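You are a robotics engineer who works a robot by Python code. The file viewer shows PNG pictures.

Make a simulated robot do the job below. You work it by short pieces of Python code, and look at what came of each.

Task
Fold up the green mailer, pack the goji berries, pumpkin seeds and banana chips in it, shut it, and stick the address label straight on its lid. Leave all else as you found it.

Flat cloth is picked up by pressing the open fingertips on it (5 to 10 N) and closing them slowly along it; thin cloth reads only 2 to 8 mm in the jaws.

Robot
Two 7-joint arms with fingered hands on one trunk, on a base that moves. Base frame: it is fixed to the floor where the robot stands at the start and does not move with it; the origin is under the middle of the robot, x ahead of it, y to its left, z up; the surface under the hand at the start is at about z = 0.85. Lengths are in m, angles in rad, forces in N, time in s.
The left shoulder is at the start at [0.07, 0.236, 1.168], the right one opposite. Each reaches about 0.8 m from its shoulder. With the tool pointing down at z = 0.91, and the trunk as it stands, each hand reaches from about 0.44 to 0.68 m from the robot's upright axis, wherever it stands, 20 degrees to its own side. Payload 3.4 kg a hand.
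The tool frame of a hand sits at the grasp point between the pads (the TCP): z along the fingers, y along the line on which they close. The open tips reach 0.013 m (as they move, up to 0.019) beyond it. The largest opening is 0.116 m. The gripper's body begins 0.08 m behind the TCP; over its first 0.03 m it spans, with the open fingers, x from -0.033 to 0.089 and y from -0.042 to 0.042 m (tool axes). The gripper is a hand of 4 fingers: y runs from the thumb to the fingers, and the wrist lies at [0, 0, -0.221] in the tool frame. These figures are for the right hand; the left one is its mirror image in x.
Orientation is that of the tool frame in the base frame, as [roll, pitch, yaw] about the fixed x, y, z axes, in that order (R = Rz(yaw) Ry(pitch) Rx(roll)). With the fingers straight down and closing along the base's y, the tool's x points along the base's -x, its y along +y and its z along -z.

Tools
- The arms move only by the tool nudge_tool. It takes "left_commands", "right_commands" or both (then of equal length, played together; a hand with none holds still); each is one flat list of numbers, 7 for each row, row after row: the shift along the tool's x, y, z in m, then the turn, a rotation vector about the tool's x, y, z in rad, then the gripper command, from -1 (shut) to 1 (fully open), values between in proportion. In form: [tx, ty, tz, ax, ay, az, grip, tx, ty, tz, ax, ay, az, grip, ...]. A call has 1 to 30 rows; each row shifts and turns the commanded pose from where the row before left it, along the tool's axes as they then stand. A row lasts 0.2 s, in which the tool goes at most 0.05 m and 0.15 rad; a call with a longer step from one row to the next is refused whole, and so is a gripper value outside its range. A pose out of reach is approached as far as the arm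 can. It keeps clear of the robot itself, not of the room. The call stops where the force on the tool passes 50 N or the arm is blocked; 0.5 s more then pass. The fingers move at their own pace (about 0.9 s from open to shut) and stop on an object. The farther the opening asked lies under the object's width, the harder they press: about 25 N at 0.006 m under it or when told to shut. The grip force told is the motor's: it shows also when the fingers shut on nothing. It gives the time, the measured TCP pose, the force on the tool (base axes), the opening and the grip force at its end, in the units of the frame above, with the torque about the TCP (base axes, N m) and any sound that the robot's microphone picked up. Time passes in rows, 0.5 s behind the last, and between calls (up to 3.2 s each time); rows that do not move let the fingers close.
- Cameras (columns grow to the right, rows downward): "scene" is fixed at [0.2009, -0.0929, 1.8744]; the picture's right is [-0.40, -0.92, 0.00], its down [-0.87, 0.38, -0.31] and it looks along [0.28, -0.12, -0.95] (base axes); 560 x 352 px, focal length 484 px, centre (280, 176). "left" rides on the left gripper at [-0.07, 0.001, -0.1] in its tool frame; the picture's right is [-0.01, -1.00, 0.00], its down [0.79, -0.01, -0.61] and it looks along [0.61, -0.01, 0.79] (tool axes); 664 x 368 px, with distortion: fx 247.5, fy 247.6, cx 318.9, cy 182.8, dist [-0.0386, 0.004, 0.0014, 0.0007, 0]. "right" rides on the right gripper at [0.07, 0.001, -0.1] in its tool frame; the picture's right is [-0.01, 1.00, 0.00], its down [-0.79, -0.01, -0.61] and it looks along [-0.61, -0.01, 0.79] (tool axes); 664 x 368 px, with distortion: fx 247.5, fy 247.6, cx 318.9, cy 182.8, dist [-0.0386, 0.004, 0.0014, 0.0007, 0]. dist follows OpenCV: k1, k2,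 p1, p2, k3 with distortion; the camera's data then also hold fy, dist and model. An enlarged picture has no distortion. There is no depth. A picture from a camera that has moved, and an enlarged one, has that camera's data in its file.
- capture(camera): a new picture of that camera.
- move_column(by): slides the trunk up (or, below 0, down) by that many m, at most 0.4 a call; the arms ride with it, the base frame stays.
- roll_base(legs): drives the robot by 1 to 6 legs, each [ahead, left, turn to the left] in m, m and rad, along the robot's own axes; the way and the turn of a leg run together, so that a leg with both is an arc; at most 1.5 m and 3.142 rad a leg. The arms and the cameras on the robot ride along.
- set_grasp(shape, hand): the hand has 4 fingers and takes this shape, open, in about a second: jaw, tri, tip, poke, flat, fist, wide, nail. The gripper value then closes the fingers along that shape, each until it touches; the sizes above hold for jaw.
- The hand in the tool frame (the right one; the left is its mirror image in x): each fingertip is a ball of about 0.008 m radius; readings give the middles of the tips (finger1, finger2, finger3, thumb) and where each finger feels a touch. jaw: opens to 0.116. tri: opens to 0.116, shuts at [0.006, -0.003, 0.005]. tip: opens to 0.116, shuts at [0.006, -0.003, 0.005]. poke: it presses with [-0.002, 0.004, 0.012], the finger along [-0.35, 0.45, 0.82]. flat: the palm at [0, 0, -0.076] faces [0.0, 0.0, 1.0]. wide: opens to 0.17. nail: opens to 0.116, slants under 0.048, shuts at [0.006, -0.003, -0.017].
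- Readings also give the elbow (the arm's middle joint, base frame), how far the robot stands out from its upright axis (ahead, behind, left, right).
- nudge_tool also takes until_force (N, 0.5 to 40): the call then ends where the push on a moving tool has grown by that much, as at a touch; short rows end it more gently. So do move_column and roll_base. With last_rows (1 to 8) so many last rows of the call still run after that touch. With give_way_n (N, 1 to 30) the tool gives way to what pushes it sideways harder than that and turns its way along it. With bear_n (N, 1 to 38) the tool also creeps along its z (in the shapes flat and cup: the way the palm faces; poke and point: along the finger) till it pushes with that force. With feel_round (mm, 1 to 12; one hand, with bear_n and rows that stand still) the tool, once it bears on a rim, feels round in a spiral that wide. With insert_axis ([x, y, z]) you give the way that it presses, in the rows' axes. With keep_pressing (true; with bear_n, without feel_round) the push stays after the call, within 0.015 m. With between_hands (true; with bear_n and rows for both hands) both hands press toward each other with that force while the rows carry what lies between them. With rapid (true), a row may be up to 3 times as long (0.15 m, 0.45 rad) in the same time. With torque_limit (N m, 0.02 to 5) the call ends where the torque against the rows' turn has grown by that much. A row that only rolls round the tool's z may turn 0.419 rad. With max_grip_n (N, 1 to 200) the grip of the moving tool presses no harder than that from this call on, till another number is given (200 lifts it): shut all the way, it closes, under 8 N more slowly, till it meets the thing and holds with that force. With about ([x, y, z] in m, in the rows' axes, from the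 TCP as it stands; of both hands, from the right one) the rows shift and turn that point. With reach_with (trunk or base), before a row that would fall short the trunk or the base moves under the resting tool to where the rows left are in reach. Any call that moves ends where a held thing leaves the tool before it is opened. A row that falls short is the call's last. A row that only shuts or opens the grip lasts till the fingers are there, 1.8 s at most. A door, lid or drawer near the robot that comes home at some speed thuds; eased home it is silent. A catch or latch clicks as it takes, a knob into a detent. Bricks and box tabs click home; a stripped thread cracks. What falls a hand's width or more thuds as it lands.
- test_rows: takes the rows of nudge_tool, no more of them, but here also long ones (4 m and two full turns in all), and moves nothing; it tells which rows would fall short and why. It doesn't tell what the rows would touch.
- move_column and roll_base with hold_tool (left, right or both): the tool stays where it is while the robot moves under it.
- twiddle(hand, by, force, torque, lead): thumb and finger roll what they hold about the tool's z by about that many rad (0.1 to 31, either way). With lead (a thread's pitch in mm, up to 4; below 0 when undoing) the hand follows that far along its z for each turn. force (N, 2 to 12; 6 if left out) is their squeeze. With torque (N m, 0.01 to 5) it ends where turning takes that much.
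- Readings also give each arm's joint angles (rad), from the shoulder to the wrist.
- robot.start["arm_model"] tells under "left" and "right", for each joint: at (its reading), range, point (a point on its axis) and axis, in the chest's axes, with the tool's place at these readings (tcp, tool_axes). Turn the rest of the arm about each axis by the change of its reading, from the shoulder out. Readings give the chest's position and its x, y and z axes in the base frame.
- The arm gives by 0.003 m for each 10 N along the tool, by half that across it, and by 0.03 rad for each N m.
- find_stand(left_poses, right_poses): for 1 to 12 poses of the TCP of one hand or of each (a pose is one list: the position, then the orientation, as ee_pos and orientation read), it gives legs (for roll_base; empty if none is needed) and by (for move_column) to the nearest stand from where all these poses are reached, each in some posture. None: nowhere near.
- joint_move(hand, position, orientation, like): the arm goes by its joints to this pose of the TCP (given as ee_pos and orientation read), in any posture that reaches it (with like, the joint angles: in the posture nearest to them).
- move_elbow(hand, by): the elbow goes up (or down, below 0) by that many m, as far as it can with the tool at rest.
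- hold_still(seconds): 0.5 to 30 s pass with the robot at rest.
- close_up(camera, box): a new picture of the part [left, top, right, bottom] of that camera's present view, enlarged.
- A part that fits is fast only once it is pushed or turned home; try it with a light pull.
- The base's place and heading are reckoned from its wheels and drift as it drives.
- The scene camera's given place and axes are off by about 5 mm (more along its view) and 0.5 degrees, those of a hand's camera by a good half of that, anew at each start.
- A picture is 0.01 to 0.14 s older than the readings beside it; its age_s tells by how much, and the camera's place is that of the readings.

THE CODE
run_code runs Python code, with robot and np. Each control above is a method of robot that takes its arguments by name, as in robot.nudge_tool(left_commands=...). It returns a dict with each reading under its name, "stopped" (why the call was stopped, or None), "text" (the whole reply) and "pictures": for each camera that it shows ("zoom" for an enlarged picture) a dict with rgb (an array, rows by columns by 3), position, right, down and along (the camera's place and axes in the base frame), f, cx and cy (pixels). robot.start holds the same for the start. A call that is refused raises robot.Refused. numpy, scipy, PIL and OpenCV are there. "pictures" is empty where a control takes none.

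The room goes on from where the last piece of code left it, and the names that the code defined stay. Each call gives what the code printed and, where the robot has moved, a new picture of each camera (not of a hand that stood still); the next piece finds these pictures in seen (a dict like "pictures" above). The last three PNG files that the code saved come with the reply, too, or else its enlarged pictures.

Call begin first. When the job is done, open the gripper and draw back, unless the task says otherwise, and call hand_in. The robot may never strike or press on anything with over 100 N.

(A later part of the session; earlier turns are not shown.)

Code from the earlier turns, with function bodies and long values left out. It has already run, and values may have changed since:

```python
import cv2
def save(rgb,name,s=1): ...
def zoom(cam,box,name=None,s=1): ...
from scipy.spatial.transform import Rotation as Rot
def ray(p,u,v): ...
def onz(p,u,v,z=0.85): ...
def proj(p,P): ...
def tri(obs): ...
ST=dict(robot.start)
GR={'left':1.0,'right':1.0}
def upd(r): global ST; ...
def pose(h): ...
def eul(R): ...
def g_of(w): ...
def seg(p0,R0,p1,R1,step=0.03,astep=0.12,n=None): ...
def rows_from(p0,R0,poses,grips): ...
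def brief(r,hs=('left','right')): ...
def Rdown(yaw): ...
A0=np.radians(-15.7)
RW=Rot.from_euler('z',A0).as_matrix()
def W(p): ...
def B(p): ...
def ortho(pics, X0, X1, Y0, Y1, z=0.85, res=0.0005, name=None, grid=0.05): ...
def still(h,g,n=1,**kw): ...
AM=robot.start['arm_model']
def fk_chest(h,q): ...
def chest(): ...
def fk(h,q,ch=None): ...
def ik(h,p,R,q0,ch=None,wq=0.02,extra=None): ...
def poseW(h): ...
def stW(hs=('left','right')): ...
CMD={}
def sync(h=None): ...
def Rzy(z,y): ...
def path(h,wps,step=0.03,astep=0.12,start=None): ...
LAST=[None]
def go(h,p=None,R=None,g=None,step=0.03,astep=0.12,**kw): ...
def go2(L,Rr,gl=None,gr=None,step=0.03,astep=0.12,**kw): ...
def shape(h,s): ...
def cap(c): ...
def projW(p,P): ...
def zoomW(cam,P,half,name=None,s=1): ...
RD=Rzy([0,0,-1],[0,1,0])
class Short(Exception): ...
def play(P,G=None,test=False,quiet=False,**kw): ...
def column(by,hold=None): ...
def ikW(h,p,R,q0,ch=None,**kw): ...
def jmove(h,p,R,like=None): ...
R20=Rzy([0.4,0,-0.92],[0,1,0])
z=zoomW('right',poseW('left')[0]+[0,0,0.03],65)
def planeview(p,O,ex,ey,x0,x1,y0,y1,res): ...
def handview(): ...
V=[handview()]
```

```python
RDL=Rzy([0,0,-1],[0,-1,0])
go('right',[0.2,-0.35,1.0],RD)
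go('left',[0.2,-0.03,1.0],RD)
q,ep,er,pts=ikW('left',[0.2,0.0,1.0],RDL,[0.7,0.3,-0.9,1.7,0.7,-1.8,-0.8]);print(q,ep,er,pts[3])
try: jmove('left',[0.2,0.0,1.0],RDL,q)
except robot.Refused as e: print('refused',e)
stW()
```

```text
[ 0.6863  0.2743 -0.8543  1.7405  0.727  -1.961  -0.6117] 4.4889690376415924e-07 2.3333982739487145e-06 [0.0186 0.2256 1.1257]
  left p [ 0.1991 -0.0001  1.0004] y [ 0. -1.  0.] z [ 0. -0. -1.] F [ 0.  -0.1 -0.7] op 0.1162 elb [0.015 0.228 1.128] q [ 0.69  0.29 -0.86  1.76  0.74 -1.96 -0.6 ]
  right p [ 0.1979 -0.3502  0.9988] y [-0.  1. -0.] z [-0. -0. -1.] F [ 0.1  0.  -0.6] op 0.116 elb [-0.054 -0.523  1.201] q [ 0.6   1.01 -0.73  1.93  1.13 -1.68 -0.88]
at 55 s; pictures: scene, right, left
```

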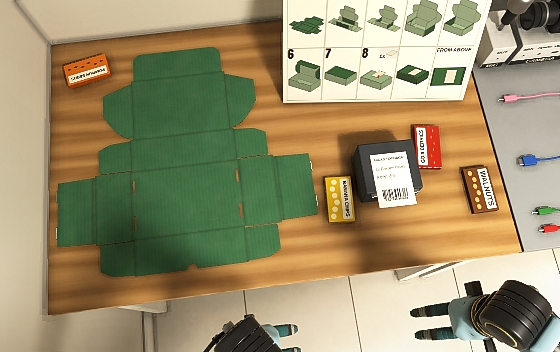

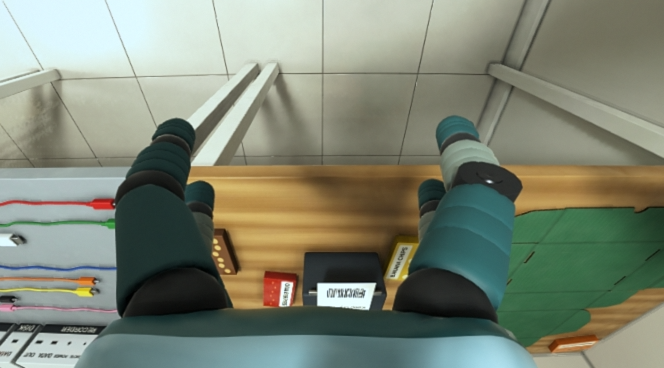

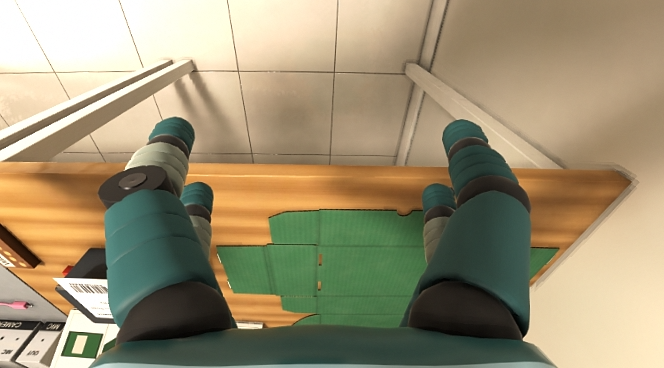

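```python
def baseW():
    x,y,h=ST['robot x, y, heading'];return W([x,y,0])[:2],h-A0
def drive(X,Y,hd=0.0,hold=None):
    (x,y),h=baseW();d=np.array([X-x,Y-y]);c,s=np.cos(h),np.sin(h)
    legs=[[float(c*d[0]+s*d[1]),float(-s*d[0]+c*d[1]),float(hd-h)]]
    r=upd(robot.roll_base(legs=legs,**({'hold_tool':hold} if hold else {})));sync();print('drive',r['stopped'],baseW(),r['stands out']);return r
go('right',[0.2,-0.25,1.03],RD)
drive(0.04,-0.02);stW()
```

```text
drive None (array([ 0.042 , -0.0214]), np.float64(0.0010166925631097112)) [0.487, 0.263, 0.362, 0.486]
  left p [0.4775 0.0451 0.9995] y [-0.01 -1.   -0.  ] z [ 0.  0. -1.] F [-0.1 -0.4  0.6] op 0.1162 elb [0.298 0.275 1.126] q [ 0.7   0.29 -0.86  1.76  0.74 -1.96 -0.6 ]
  right p [ 0.4768 -0.2055  1.0299] y [ 0.01  1.   -0.  ] z [-0. -0. -1.] F [-0.5 -0.   0.2] op 0.116 elb [ 0.275 -0.426  1.189] q [ 0.82  0.77 -0.9   1.94  1.11 -1.82 -0.63]
at 60 s; pictures: scene, right, left
```

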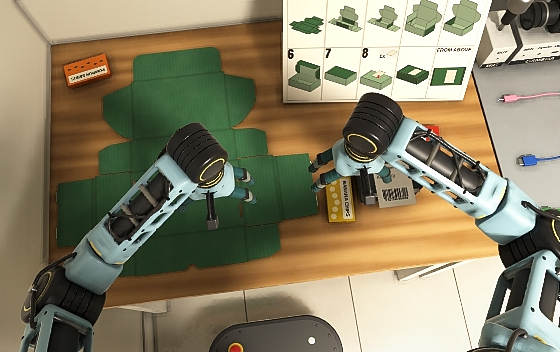

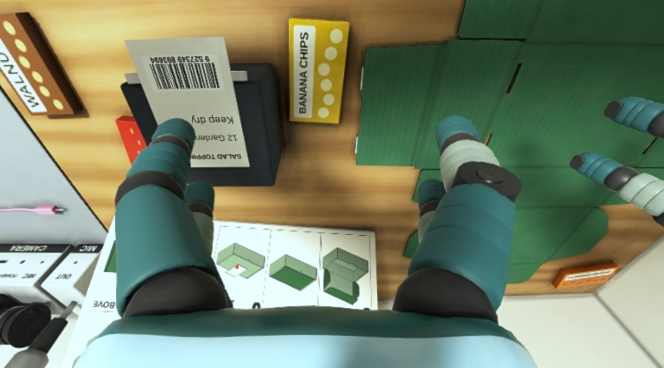

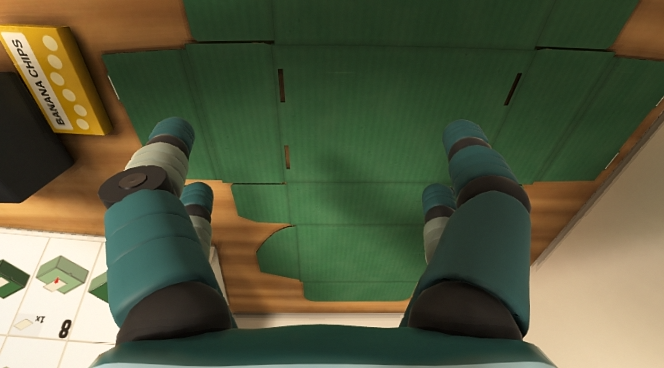

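```python
pL=cap('left');pR=cap('right')
ortho([pL],0.38,0.72,-0.3,0.44,res=0.0006,name='a.png')
ortho([pR],0.38,0.72,-0.5,0.2,res=0.0006,name='b.png')
def tipsW(h):
    p,R=poseW(h);return np.array(ST[h+'_fingertips'])@R.T+p
def touch(h,d,dist,f=2.0,step=0.003,**kw):
    p,R=CMD[h];d=np.array(d,float);d/=np.linalg.norm(d)
    r=go(h,p+d*dist,R,step=step,until_force=f,**kw);return r
go('left',[0.5,0.08,0.885],RDL,-1)
r=touch('left',[0,0,-1],0.035);print(r['text']);print(tipsW('left'))
go('left',CMD['left'][0]+[0,0,0.02])
go('left',[0.385,-0.11,0.885]);r=touch('left',[0,0,-1],0.035);stW(['left']);print(tipsW('left'))
go('left',CMD['left'][0]+[0,0,0.05])
```

```text
>> stopped in row 9 (left hand): the force on the tool changed by as much as was asked; the commanded pose now lies on the row's line, as far along as the tool got
time: 64.5
left_ee_pos: [0.5027, -0.0602, 0.8682]
left_orientation: [3.14, -0.004, -0.273]
left_wrist_force: [-0.6, -1.8, 2.8]
left_torque: [-0.05, 0.09, 0.03]
left_opening: 0.0
left_gripper_force: 2.6
left_shape: jaw
left_fingertips: [[-0.0192, 0.0091, 0.0066], [0.0193, 0.0065, 0.005], [0.019, -0.0069, 0.0056], [-0.019, -0.0049, 0.0046]]
left_touch: [[-0.0207, 0.0078, 0.0135], -, -, -]
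left_joint angles: [0.616, 0.351, -0.979, 1.445, 0.686, -1.557, -0.747]
left_elbow: [0.3432, 0.2011, 1.1138]
right_ee_pos: [0.4035, -0.327, 1.0293]
right_orientation: [-3.141, -0.002, 2.857]
right_wrist_force: [0.6, 0.0, 0.3]
right_torque: [-0.03, 0.02, -0.02]
right_opening: 0.116
right_gripper_force: 0.1
right_shape: jaw
right_fingertips: [[0.0187, 0.0656, 0.0049], [-0.0187, 0.0663, 0.0045], [-0.0205, -0.0654, 0.0037], [0.0188, -0.0658, 0.0056]]
right_joint angles: [0.813, 0.768, -0.904, 1.944, 1.107, -1.822, -0.63]
right_elbow: [0.1497, -0.4842, 1.1893]
left joints allow a turn about the tool's z of: [2.443, -3.491]
trunk travel left (down, up): [-0.829, 0.111]
robot x, y, heading: [0.0346, -0.032, -0.273]
stands out: [0.51, 0.263, 0.383, 0.486]
chest position: [0.0367, -0.0306, 1.322]
chest axes: [[0.962, -0.273, -0.0029], [0.273, 0.962, 0.0007], [0.0026, -0.0014, 1.0]]
stopped in row 9 (left hand): the force on the tool changed by as much as was asked; the commanded pose now lies on the row's line, as far along as the tool got
[[0.4811 0.0689 0.8615]
 [0.5196 0.0716 0.8633]
 [0.5193 0.085  0.8627]
 [0.4812 0.083  0.8635]]
  >> stopped in row 10 (left hand): the force on the tool changed by as much as was asked; the commanded pose now lies on the row's line, as far along as the tool got
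  left p [ 0.3844 -0.1094  0.863 ] y [ 0. -1.  0.] z [ 0.01 -0.   -1.  ] F [-0.4  0.9  0.2] op 0.0 elb [0.26  0.168 1.094] q [ 0.54 -0.07 -1.21  1.36  0.47 -1.62 -0.37]
[[ 0.3655 -0.1162  0.859 ]
 [ 0.4035 -0.1124  0.8587]
 [ 0.4034 -0.1035  0.859 ]
 [ 0.3653 -0.1072  0.8593]]
at 72 s; pictures: scene, left, a.png, b.png
```

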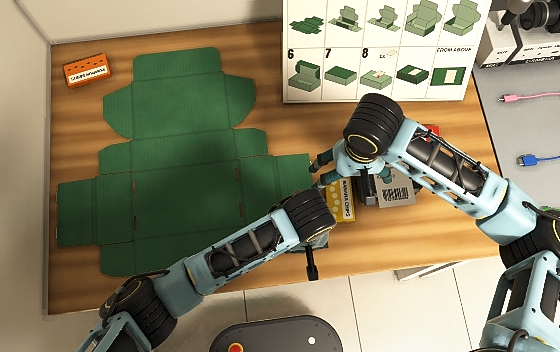

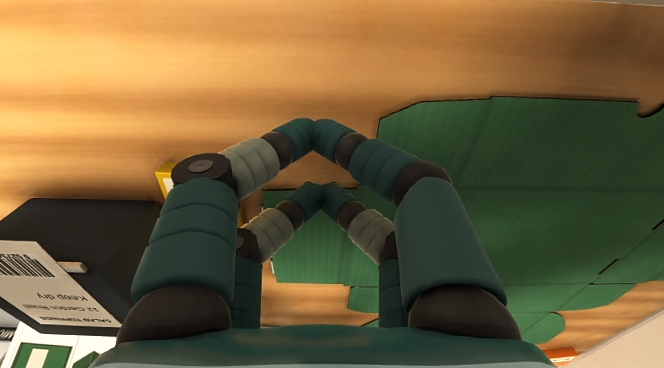

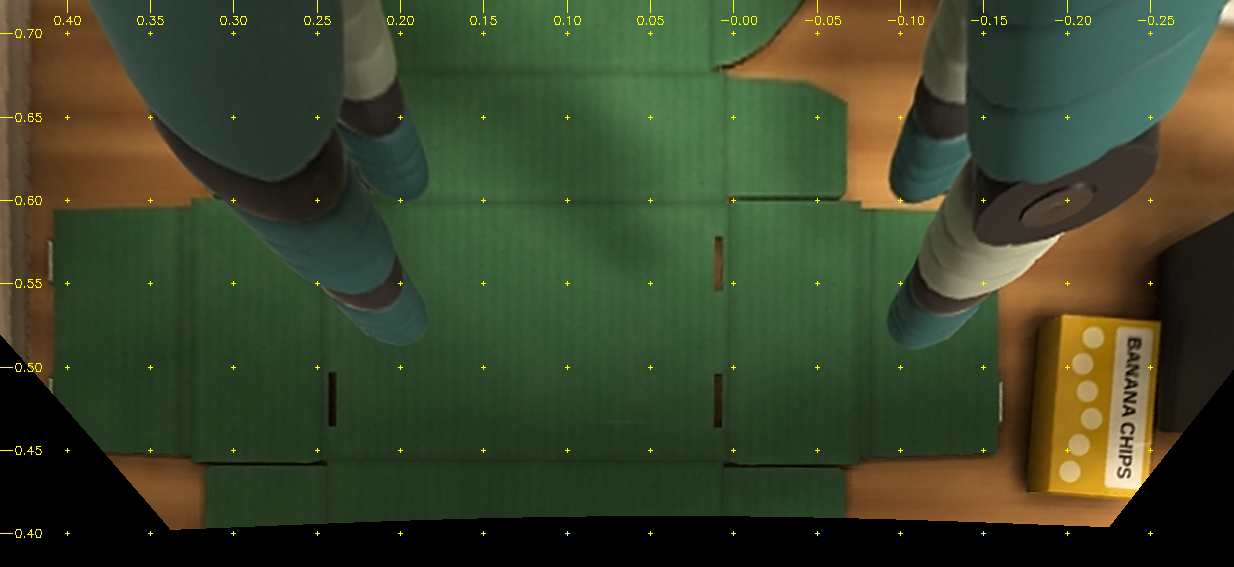

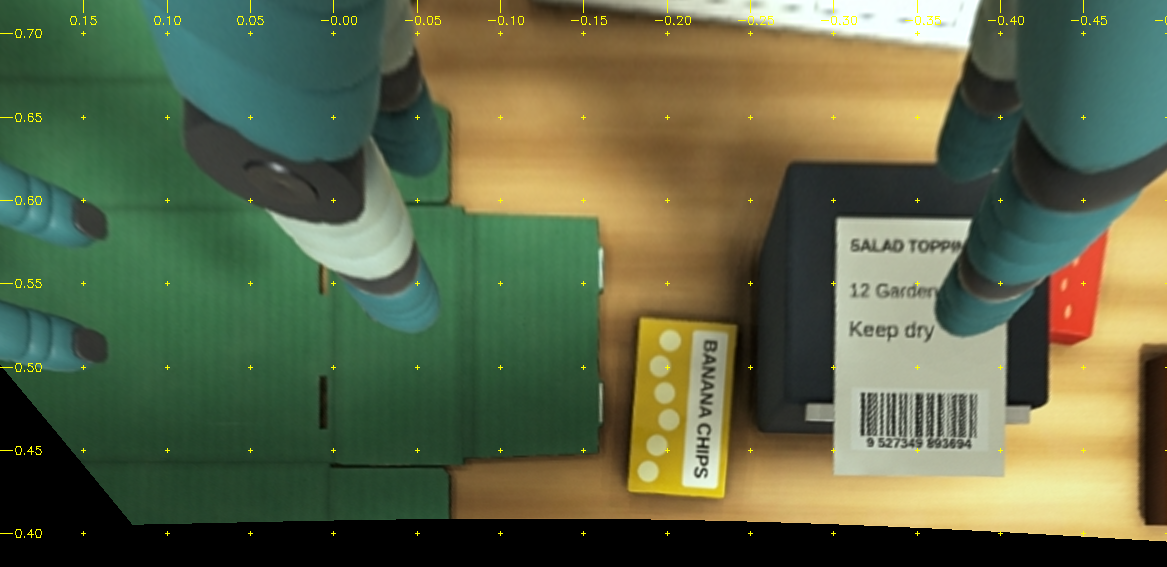

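```python
def yawR(deg,R): return Rot.from_euler('z',deg,degrees=True).as_matrix()@R
go('left',[0.46,0.1,0.95],RDL)
Rb=yawR(-94,RD)
go('right',[0.47,-0.208,0.96],Rb,1,test=True)
go('right',[0.47,-0.208,0.96],Rb,1)
go('right',[0.47,-0.208,0.905],Rb,1)
stW()
p=cap('right');ortho([p],0.38,0.58,-0.3,-0.1,z=0.871,res=0.0003,name='a.png',grid=0.02)
```

```text
test: every row is in reach
  left p [0.4618 0.0985 0.9501] y [ 0. -1.  0.] z [-0. -0. -1.] F [ 0.2 -0.4  0. ] op 0.0 elb [0.264 0.328 1.122] q [ 0.57  0.49 -0.87  1.83  0.76 -1.8  -0.65]
  right p [ 0.4693 -0.2074  0.9046] y [ 1.   -0.07 -0.  ] z [-0.  0. -1.] F [ 1.1  0.1 -1.1] op 0.116 elb [ 0.228 -0.4    1.121] q [ 0.46  0.63 -0.78  1.77  0.76 -1.65  0.81]
at 78 s; pictures: scene, right, left, a.png
```

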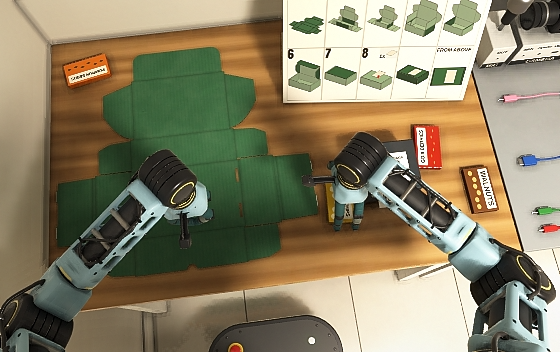

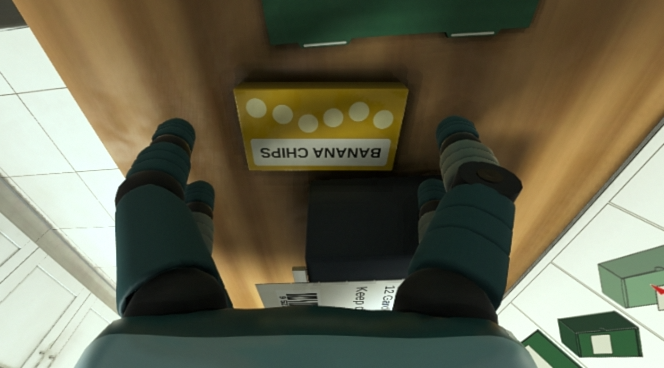

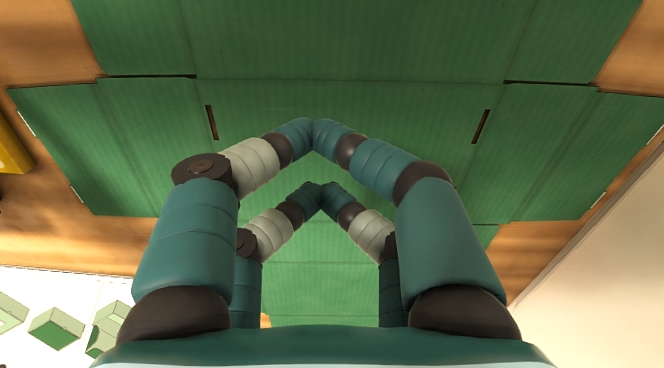

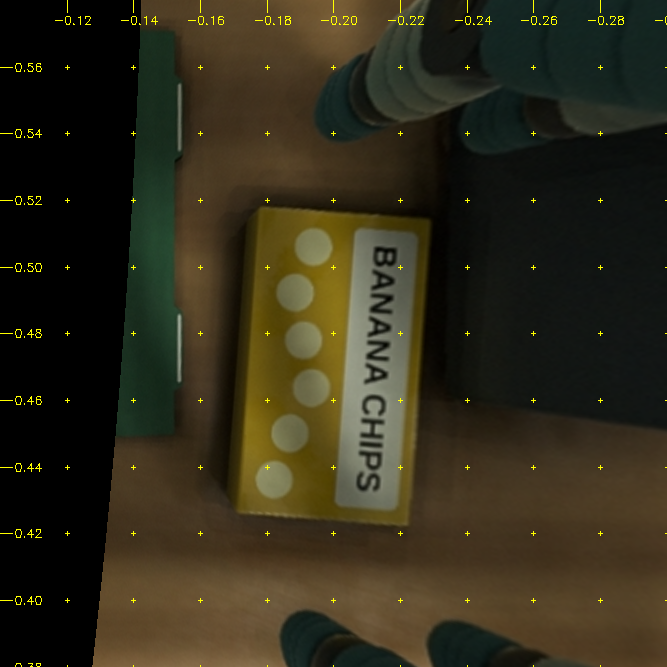

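```python
go('right',[0.47,-0.204,0.866],Rb,1,step=0.008,until_force=4)
r=still('right',-1,1,max_grip_n=10);stW(['right']);print(r.get('right_touch'))
go('right',[0.47,-0.204,0.90],step=0.01)
stW(['right'])
```

```text
right p [ 0.4699 -0.2051  0.8667] y [ 1.   -0.07 -0.  ] z [-0.  0. -1.] F [ 0.3 -0.8  0.4] op 0.0986 elb [ 0.226 -0.391  1.114] q [ 0.43  0.59 -0.82  1.67  0.71 -1.55  0.78]
[[0.0186, 0.0487, 0.003], [-0.0188, 0.0494, 0.0026], [-0.0193, -0.05, 0.0027], [0.0184, -0.0502, 0.0023]]
  right p [ 0.4685 -0.2038  0.8985] y [ 1.   -0.07 -0.  ] z [-0.  0. -1.] F [-0.  -0.9  0.5] op 0.0987 elb [ 0.231 -0.396  1.118] q [ 0.45  0.61 -0.79  1.76  0.74 -1.64  0.81]
at 83 s; pictures: scene, right
```

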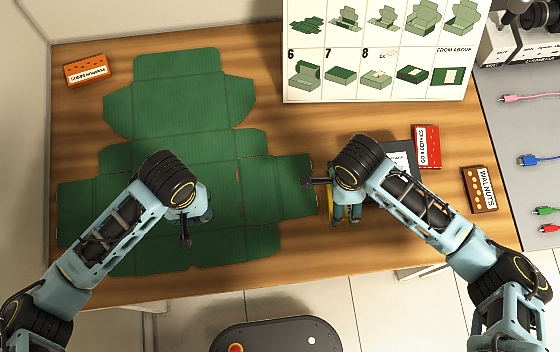

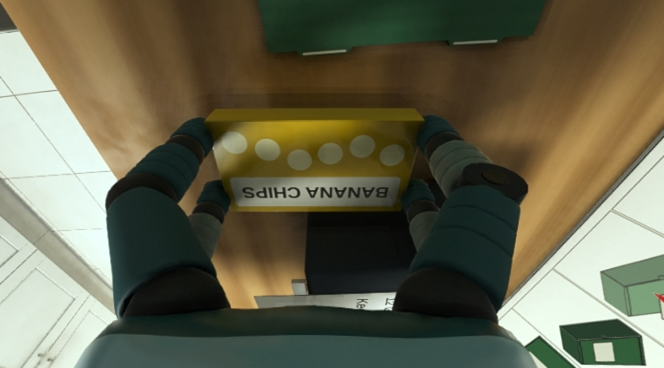

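```python
Rp=yawR(-90,RD)
play({'right':path('right',[([0.45,-0.2,0.985],Rb),([0.385,-0.25,0.985],Rp),([0.385,-0.425,0.985],Rp),([0.385,-0.425,0.885],Rp)],0.025)})
touch('right',[0,0,-1],0.025,2.5);stW(['right'])
still('right',1);go('right',[0.385,-0.425,0.99],step=0.02);stW()
```

```text
>> stopped in row 9 (right hand): the force on the tool changed by as much as was asked; the commanded pose now lies on the row's line, as far along as the tool got
  right p [ 0.386  -0.4264  0.8654] y [ 1.  0. -0.] z [-0. -0. -1.] F [-0.1  0.3  0. ] op 0.0995 elb [ 0.13  -0.516  1.235] q [-0.01  1.31 -0.58  1.83  1.12 -1.1   0.44]
  left p [0.4616 0.098  0.9501] y [ 0. -1.  0.] z [-0. -0. -1.] F [-0.1  0.3  0.8] op 0.0 elb [0.263 0.327 1.122] q [ 0.57  0.49 -0.87  1.83  0.76 -1.8  -0.65]
  right p [ 0.3845 -0.425   0.9903] y [ 1.  0. -0.] z [-0. -0. -1.] F [-0.7  0.2 -0.1] op 0.1154 elb [ 0.133 -0.528  1.356] q [ 0.04  1.74 -0.49  2.1   1.48 -1.09  0.49]
at 93 s; pictures: scene, right
```

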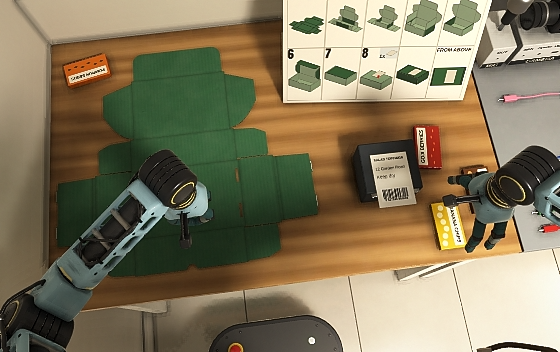

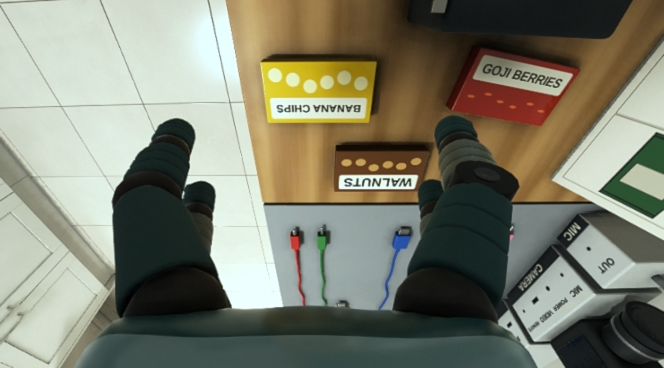

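```python
def simpath(h,poses,q=None,ch=None,k=0.0,wts=None):
    q=np.array(ST[h+'_joint angles'] if q is None else q,float);out=[]
    lo,hi=np.array(AM[h]['range']).T;mid=(lo+hi)/2
    for p,R in poses:
        pb,Rb_=B(p),RW@R
        for it in range(4):
            pp,RR,pts,ax=fk(h,q,ch)
            J=np.vstack([np.cross(ax,pp-pts).T,ax.T])
            e=np.concatenate([pb-pp,Rot.from_matrix(Rb_@RR.T).as_rotvec()])
            Jp=J.T@np.linalg.inv(J@J.T+1e-6*np.eye(6))
            q=q+Jp@e
            if it==0 and k: q=q+(np.eye(7)-Jp@J)@(-k*(q-mid)/((hi-lo)/2)**2)
        out.append((q.copy(),fk(h,q,ch)[2]@RW))
    return out
st=(np.array([0.47,-0.204,0.90]),Rb)
P=path('right',[([0.45,-0.2,0.985],Rb),([0.385,-0.25,0.985],Rp),([0.385,-0.425,0.985],Rp),([0.385,-0.425,0.866],Rp),([0.385,-0.425,0.99],Rp)],0.025,start=st)
for k in (0,0.02,0.05,0.1,0.2):
    o=simpath('right',P,[0.45,0.61,-0.79,1.76,0.74,-1.64,0.81],k=k);print(k,o[-6][0].round(2),o[-1][0].round(2),o[-1][1][3])
```

```text
0 [-0.18  1.18 -0.32  1.82  1.04 -1.22  0.37] [-0.22  1.85 -0.3   2.08  1.56 -0.98  0.5 ] [ 0.1503 -0.5199  1.3812]
0.02 [-0.16  1.19 -0.34  1.82  1.05 -1.2   0.38] [-0.22  1.84 -0.3   2.08  1.56 -0.98  0.5 ] [ 0.1496 -0.5203  1.3801]
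0.05 [-0.1   1.24 -0.44  1.82  1.08 -1.16  0.41] [-0.14  1.79 -0.35  2.08  1.52 -1.04  0.5 ] [ 0.1421 -0.5238  1.367 ]
0.1 [-0.01  1.3  -0.57  1.82  1.12 -1.11  0.43] [ 0.04  1.71 -0.49  2.08  1.48 -1.11  0.49] [ 0.1329 -0.5271  1.3491]
0.2 [ 0.12  1.34 -0.74  1.82  1.15 -1.07  0.46] [ 0.22  1.68 -0.65  2.08  1.45 -1.15  0.49] [ 0.1282 -0.5283  1.3391]
at 93 s; pictures: none, as the robot has not moved
```

```python
_play=play
YMAX=0.368
def play(P,G=None,test=False,quiet=False,check=True,**kw):
    if 'left' in P and check:
        o=simpath('left',P['left'],k=0.1);m=max(max(x[1][3][1],x[1][5][1]) for x in o)
        if test: print('left elbow/wrist max Y %.3f'%m)
        elif m>YMAX: raise Short('left elbow would come to Y=%.3f'%m)
    return _play(P,G,test,quiet,**kw)
def elbow(h,by):
    r=upd(robot.move_elbow(hand=h,by=by));print('elbow',h,r['stopped'],W(r[h+'_elbow']));return r
SOFF=B([0.0,-0.007,0.0])
_zoom=zoom;_cap=cap
def fixp(c,p):
    if c=='scene': p=dict(p);p['position']=np.array(p['position'])+SOFF
    return p
def zoom(cam,box,name=None,s=1): return fixp(cam,_zoom(cam,box,name,s))
def cap(c): return fixp(c,_cap(c))
go('right',[0.45,-0.15,1.0],Rp)
drive(0.05,-0.07)
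stW()
go('left',[0.53,0.18,0.90],RDL,test=True)
```

```text
drive None (array([ 0.0454, -0.0658]), np.float64(1.6692563109710346e-05)) [0.484, 0.263, 0.42, 0.45]
  left p [0.469  0.0531 0.9487] y [ 0.   -1.    0.01] z [-0.   -0.01 -1.  ] F [-0.6 -0.3 -0.8] op 0.0 elb [0.268 0.28  1.119] q [ 0.57  0.49 -0.87  1.83  0.76 -1.81 -0.65]
  right p [ 0.4562 -0.1958  1.0015] y [1. 0. 0.] z [ 0.  0. -1.] F [-0.1 -0.  -0.3] op 0.1154 elb [ 0.285 -0.443  1.158] q [ 0.74  0.63 -0.96  1.98  0.98 -1.83  1.06]
left elbow/wrist max Y 0.325
test: every row is in reach
at 98 s; pictures: scene, right, left
```

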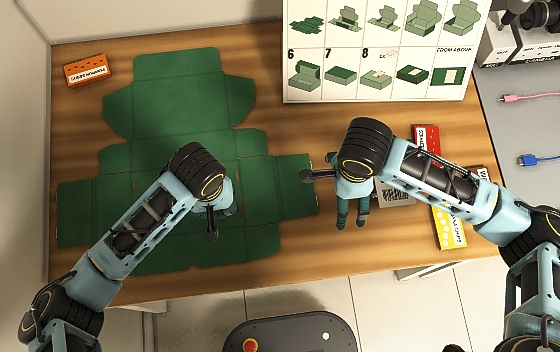

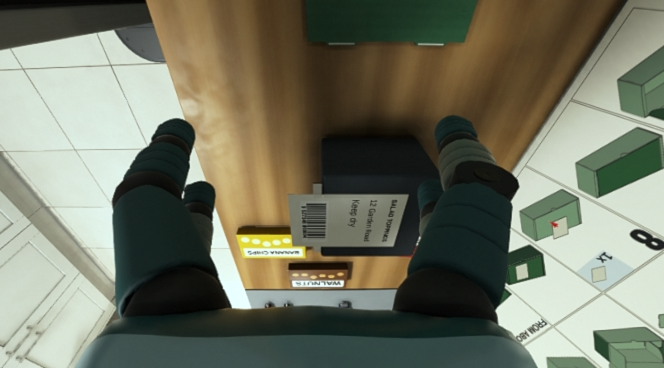

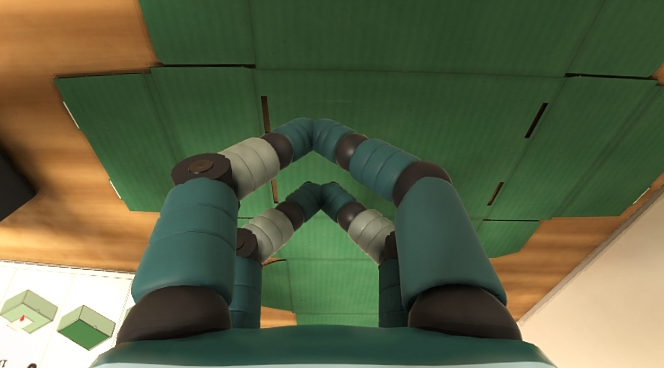

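```python
hx,hy=0.0775,0.1207
ZT=0.850
def Tm(R=np.eye(3),t=(0,0,0)):
    M=np.eye(4);M[:3,:3]=R;M[:3,3]=t;return M
def hinge(o,d,ang):
    # child frame: x outward along d, y along hinge, z inner face normal; folds up by ang (deg)
    return Tm(Rot.from_euler('z',d,degrees=True).as_matrix()@Rot.from_euler('y',-ang,degrees=True).as_matrix(),(o[0],o[1],0))
def rect(l,w,w2=None):
    w2=w2 or w;return [(0,-w),(l,-w2),(l,w2),(0,w)]
BX=dict(x=0.5205,y=0.123,z=0.8515,yaw=-0.3,F=0,Bk=0,lid=0,tuck=0,dL=0,dR=0,eFL=0,eFR=0,eBL=0,eBR=0,sL=0,sR=0,rL=0,rR=0,iL=0,iR=0,pitch=0,roll=0)
def model(b=None):
    b={**BX,**(b or {})};M={}
    T0=Tm(Rot.from_euler('xyz',[b['roll'],b['pitch'],b['yaw']],degrees=True).as_matrix(),(b['x'],b['y'],b['z']))
    M['base']=(T0,[(-hx,-hy),(hx,-hy),(hx,hy),(-hx,hy)])
    for i,(sx,sy) in enumerate([(1,1),(1,-1),(-1,1),(-1,-1)]):
        M['slot%d'%i]=(T0,[(sx*0.0245,sy*0.112),(sx*0.0565,sy*0.112),(sx*0.0565,sy*0.1168),(sx*0.0245,sy*0.1168)])
    TF=T0@hinge((-hx,0),180,b['F']);M['F']=(TF,[(0,-.118),(.076,-.118),(.076,-.011),(.066,-.005),(.066,.005),(.076,.011),(.076,.118),(0,.118)])
    TB=T0@hinge((hx,0),0,b['Bk']);M['Bk']=(TB,rect(0.0772,0.118))
    ear=[(0,0.002),(0.068,0.002),(0.0725,0.006),(0.0725,0.058),(0.047,0.071),(0,0.074)]
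    for n,T,s in(('eFL',TF,-1),('eFR',TF,1),('eBL',TB,1),('eBR',TB,-1)):
        M[n]=(T@hinge((0,s*0.118),90*s,b[n]),[(a,-s*c) for a,c in ear])
    TL=TB@hinge((0.0772,0),0,b['lid']);M['lid']=(TL,rect(0.1497,0.110))
    M['tuck']=(TL@hinge((0.1497,0),0,b['tuck']),[(0,-.1055),(.053,-.1055),(.066,-.1),(.071,-.087),(.071,.087),(.066,.1),(.053,.1055),(0,.1055)])
    dust=[(0,0.003),(0.016,0.006),(0.034,0.019),(0.052,0.040),(0.068,0.066),(0.068,0.119),(0,0.143)]
    for n,s in(('dL',1),('dR',-1)): M[n]=(TL@hinge((0,s*0.110),90*s,b[n]),[(a,-s*c) for a,c in dust])
    for n,s in(('L',1),('R',-1)):
        T1=T0@hinge((0,s*hy),90*s,b['s'+n]);M['s'+n]=(T1,rect(0.078,0.078))
        T2=T1@hinge((0.078,0),0,b['r'+n]);M['r'+n]=(T2,rect(0.006,0.074))
        T3=T2@hinge((0.006,0),0,b['i'+n]);M['i'+n]=(T3,rect(0.075,0.074,0.071))
    return M
def pts3(T,poly,z=0.0): return np.array([[a,c,z,1] for a,c in poly])@T.T[:,:3]
def overlay(p,b=None,name=None,s=2,flip=False,only=None,extra=None):
    im=np.asarray(p['rgb']).astype(np.uint8);im=cv2.resize(im,None,fx=s,fy=s,interpolation=cv2.INTER_CUBIC).copy()
    for n,(T,poly) in model(b).items():
        if only is not None and n not in only: continue
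        P=pts3(T,poly);Q=np.vstack([np.linspace(P[i],P[(i+1)%len(P)],8) for i in range(len(P))])
        c=(Q@RW.T-p['position']);ok=(c@p['along'])>0.35*np.linalg.norm(c,axis=1)
        uv=projW(p,Q)*s
        for i in range(len(Q)-1):
            if ok[i] and ok[i+1]: cv2.line(im,tuple(np.round(uv[i]*8).astype(int).tolist()),tuple(np.round(uv[i+1]*8).astype(int).tolist()),(255,60,255),1,cv2.LINE_AA,3)
    if extra is not None:
        for u,v in projW(p,extra)*s: cv2.drawMarker(im,(int(u),int(v)),(255,255,0),cv2.MARKER_CROSS,9,1)
    if flip: im=im[::-1,::-1]
    if name: save(im,name)
    return im
overlay(cap('left'),name='a.png',flip=True)
overlay(zoom('scene',[40,100,340,290]),name='b.png')
```

```text
at 98 s; pictures: a.png, b.png
```

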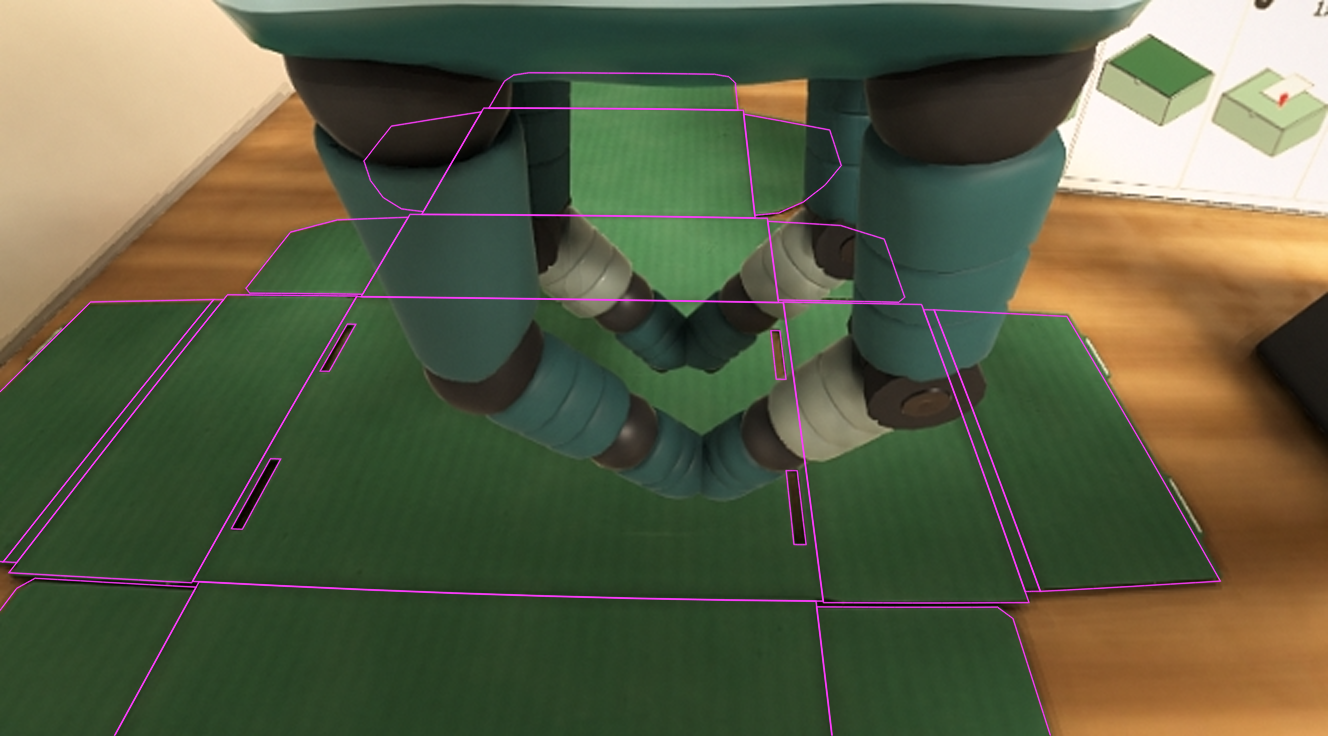

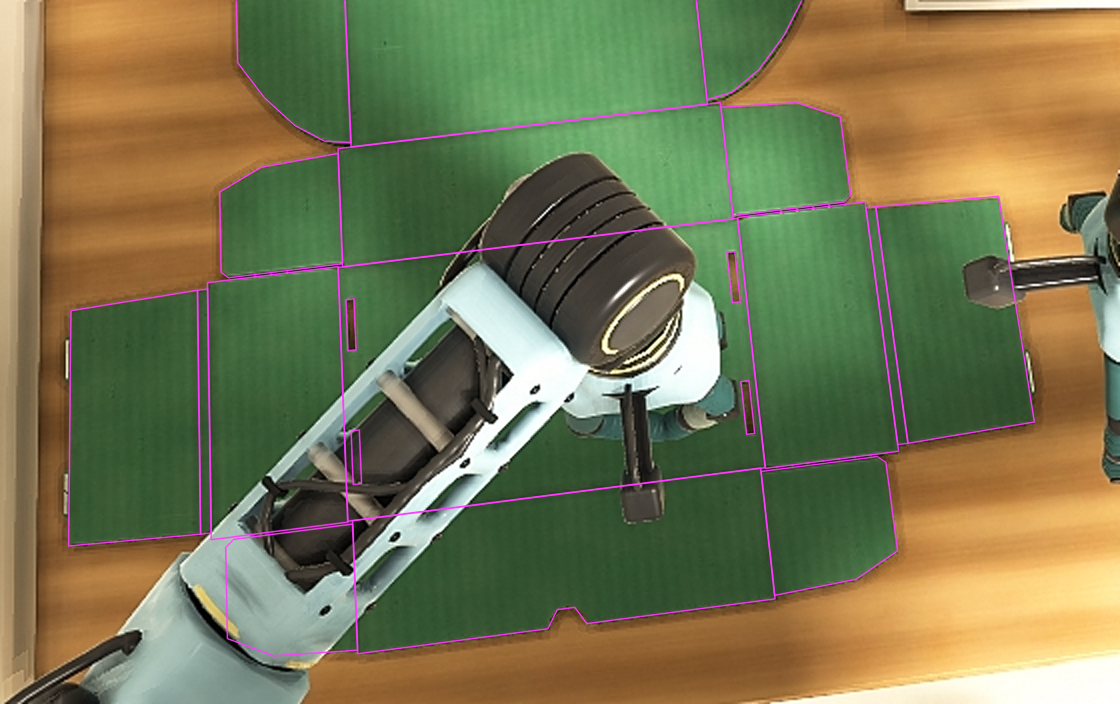

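```python
def press(h,f=8,n=6):
    r=upd(robot.nudge_tool(**{h+'_commands':[0,0,0,0,0,0,GR[h]]*n},bear_n=f,keep_pressing=True));sync(h);return r
go('left',[0.54,0.17,0.88],RDL,g_of(0.08))
touch('left',[0,0,-1],0.02,2);press('left',10);stW(['left'])
shape('right','nail');still('right',g_of(0.04))
def tiltR(az,tilt,y):
    # tool z leans by tilt (deg) toward horizontal direction az (deg); y roughly along given vector
    t=np.radians(tilt);a=np.radians(az)
    return Rzy([np.sin(t)*np.cos(a),np.sin(t)*np.sin(a),-np.cos(t)],y)
Rn=tiltR(0,10,[-1,0,0])
def tcp_for(P,R,off): return np.array(P,float)-R@np.array(off,float)
NOFF=[0,0.0262,-0.016]
play({'right':path('right',[([0.42,-0.12,0.98],RD),(tcp_for([0.352,0.05,0.92],Rn,NOFF),Rn)])},test=True)
play({'right':path('right',[([0.42,-0.12,0.98],RD),(tcp_for([0.352,0.05,0.92],Rn,NOFF),Rn),(tcp_for([0.352,0.05,0.872],Rn,NOFF),Rn)])})
touch('right',[0,0,-1],0.02,2);stW();print(tipsW('right'),LAST[0].get('right_touch'))
z=zoomW('right',[0.365,0.05,0.853],70,'a.png',2)
```

```text
>> stopped in row 7 (left hand): the force on the tool changed by as much as was asked; the commanded pose now lies on the row's line, as far along as the tool got
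  left p [0.5403 0.1685 0.8658] y [ 0. -1. -0.] z [-0.  0. -1.] F [-0.4  0.7  9.5] op 0.0825 elb [0.268 0.304 1.134] q [ 0.59  0.58 -0.82  1.38  0.8  -1.49 -1.05]
test: every row is in reach
  >> stopped in row 7 (right hand): the force on the tool changed by as much as was asked; the commanded pose now lies on the row's line, as far along as the tool got
  left p [0.5419 0.17   0.8663] y [ 0. -1. -0.] z [ 0.  0. -1.] F [-1.2  1.1 11.1] op 0.0754 elb [0.27  0.301 1.132] q [ 0.59  0.58 -0.82  1.38  0.8  -1.48 -1.04]
  right p [0.3794 0.0504 0.8477] y [-0.98 -0.01 -0.18] z [ 0.18 -0.   -0.98] F [-0.1  1.  -0.2] op 0.0402 elb [ 0.331 -0.243  1.159] q [ 0.95 -0.12 -1.82  1.35  0.8  -1.32 -1.47]
[[0.3514 0.0311 0.8587]
 [0.3505 0.0694 0.8592]
 [0.4013 0.0698 0.8681]
 [0.4017 0.0319 0.8676]] None
at 115 s; pictures: scene, right, left, a.png
```

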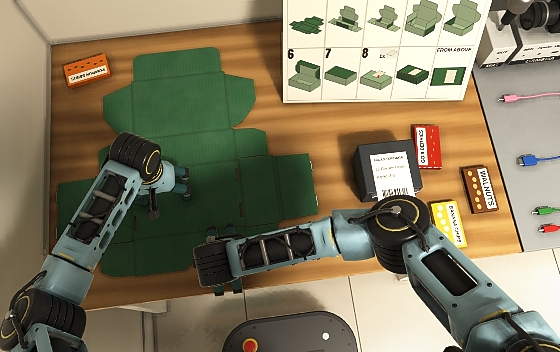

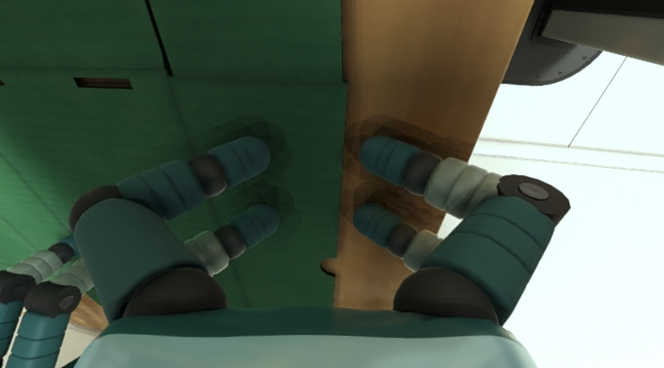

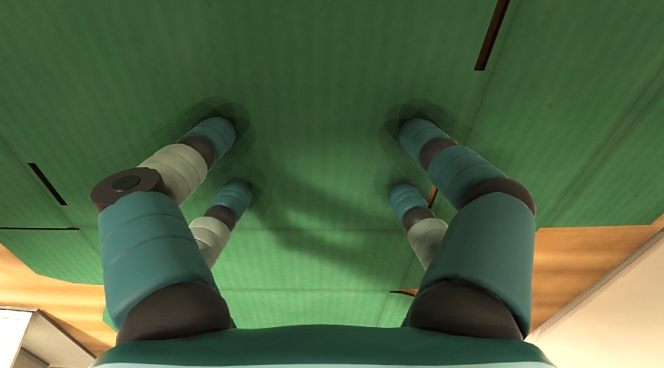

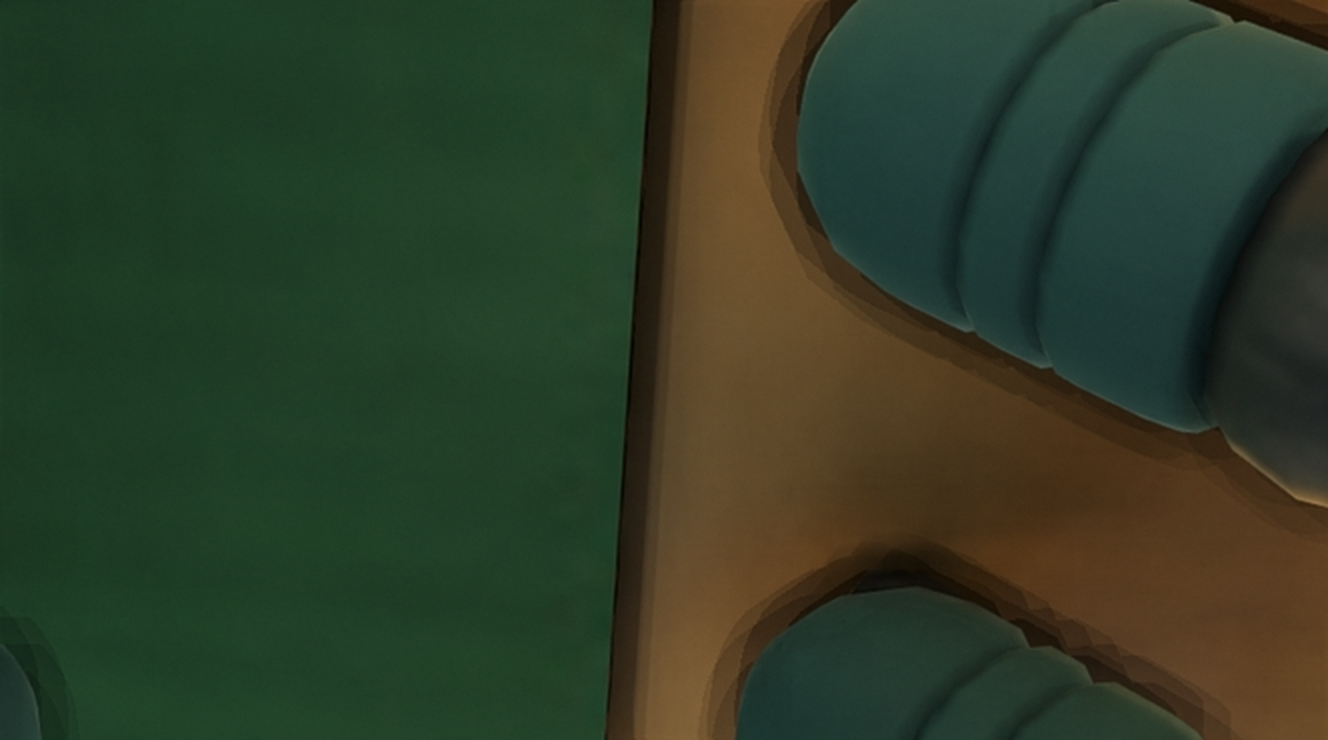

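```python
def FW(h): return W(ST[h+'_wrist_force'])
def dmove(h,d,n=1,hold=0,**kw):
    p,R=CMD[h];P=seg(p,R,p+np.array(d,float),R,n=n);P+=[P[-1]]*hold
    return play({h:P},**kw)
dmove('right',[0,0,-0.001],hold=3);print(FW('right'),tipsW('right')[:2].mean(0))
for i in range(8):
    dmove('right',[0.002,0,0],hold=3);f=FW('right');print(f.round(1),tipsW('right')[:2].mean(0),ST['right_opening'],LAST[0].get('right_touch'))
    if f[0]<-6: break
z=zoomW('right',[0.365,0.05,0.853],70,'a.png',2)
```

```text
[-0.7884 -1.2604  3.3   ] [0.3511 0.0505 0.8588]
[-1.   0.2  3.1] [0.3522 0.0513 0.8597] 0.0396 [[0.0188, 0.0247, -0.007], [-0.0179, 0.0246, -0.0068], None, None]
[-0.9  1.1  3.2] [0.3538 0.0517 0.8593] 0.0398 [[0.0194, 0.0248, -0.0073], [-0.0181, 0.0249, -0.0066], None, None]
[-1.8 -1.1  4.6] [0.3562 0.0509 0.8597] 0.0399 [[0.0187, 0.0264, -0.0058], [-0.0182, 0.0259, -0.0057], None, None]
[-1.  -0.2  3.7] [0.3586 0.0512 0.8603] 0.0398 [[0.0186, 0.0258, -0.0061], [-0.0183, 0.0262, -0.0064], None, None]
[-0.9  0.4  3.9] [0.3588 0.0505 0.8589] 0.0399 [[0.0195, 0.0263, -0.0061], [-0.0172, 0.0263, -0.0056], None, None]
[-3.1  0.3  4.8] [0.3607 0.0509 0.8573] 0.0399 [[0.019, 0.0245, -0.0071], [-0.0183, 0.0252, -0.0073], None, None]
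[-6.1  0.   5.8] [0.3607 0.0511 0.8587] 0.0401 [[0.0188, 0.025, -0.0081], [-0.0183, 0.024, -0.0094], None, None]
at 122 s; pictures: scene, right, a.png
```

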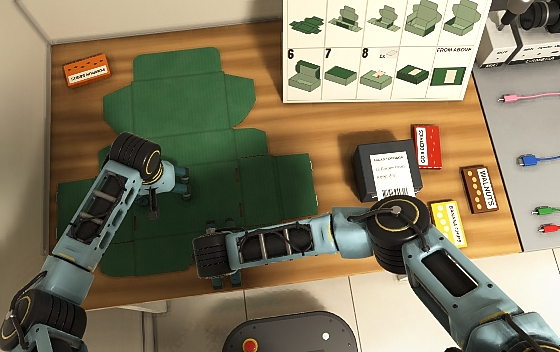

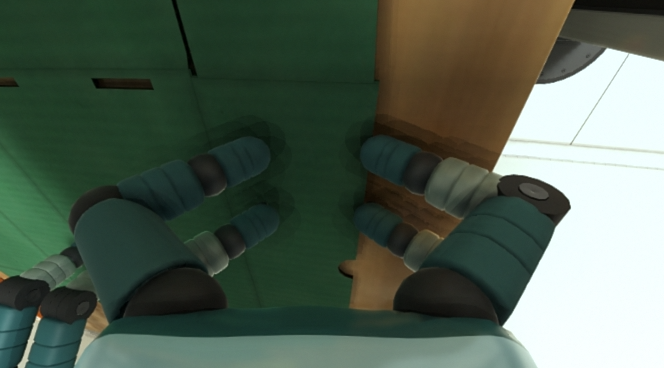

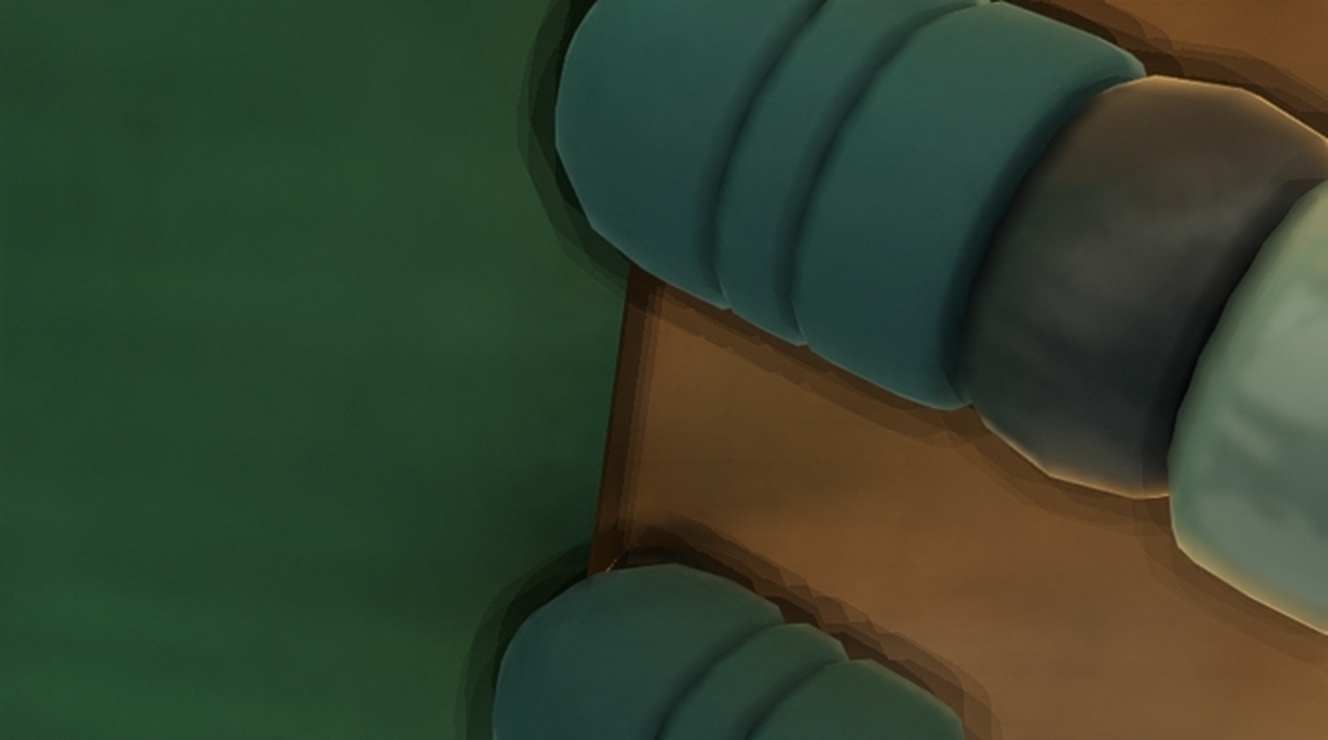

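```python
for i in range(6):
    dmove('right',[0.0003,0,0.002],hold=3);f=FW('right');print(f.round(1),tipsW('right')[:2].mean(0),ST['right_opening'],LAST[0].get('right_touch'))
z=zoomW('right',[0.365,0.05,0.86],90,'a.png',2)
```

```text
[-3.8 -1.6  3.6] [0.3635 0.0507 0.8608] 0.0397 [[0.0192, 0.0254, -0.0075], [-0.0181, 0.0251, -0.0068], None, None]
[-3.3 -0.2 -0.6] [0.3633 0.0508 0.8596] 0.0404 [[0.0179, 0.0258, -0.0066], [-0.0199, 0.0254, -0.0066], None, None]
[-2.5 -1.2 -0.7] [0.3636 0.0515 0.8637] 0.0404 [[0.0178, 0.0268, -0.0072], [-0.0201, 0.0254, -0.0053], None, None]
[-3.6 -1.  -0.1] [0.3648 0.0498 0.8673] 0.0399 [[0.0156, 0.0254, -0.0067], [-0.0211, 0.0245, -0.0071], None, None]
[-0.6 -0.5  0.4] [0.3674 0.0514 0.8693] 0.0395 None
[-0.2 -0.1  0.3] [0.3663 0.0519 0.8693] 0.0395 None
at 128 s; pictures: scene, right, a.png
```

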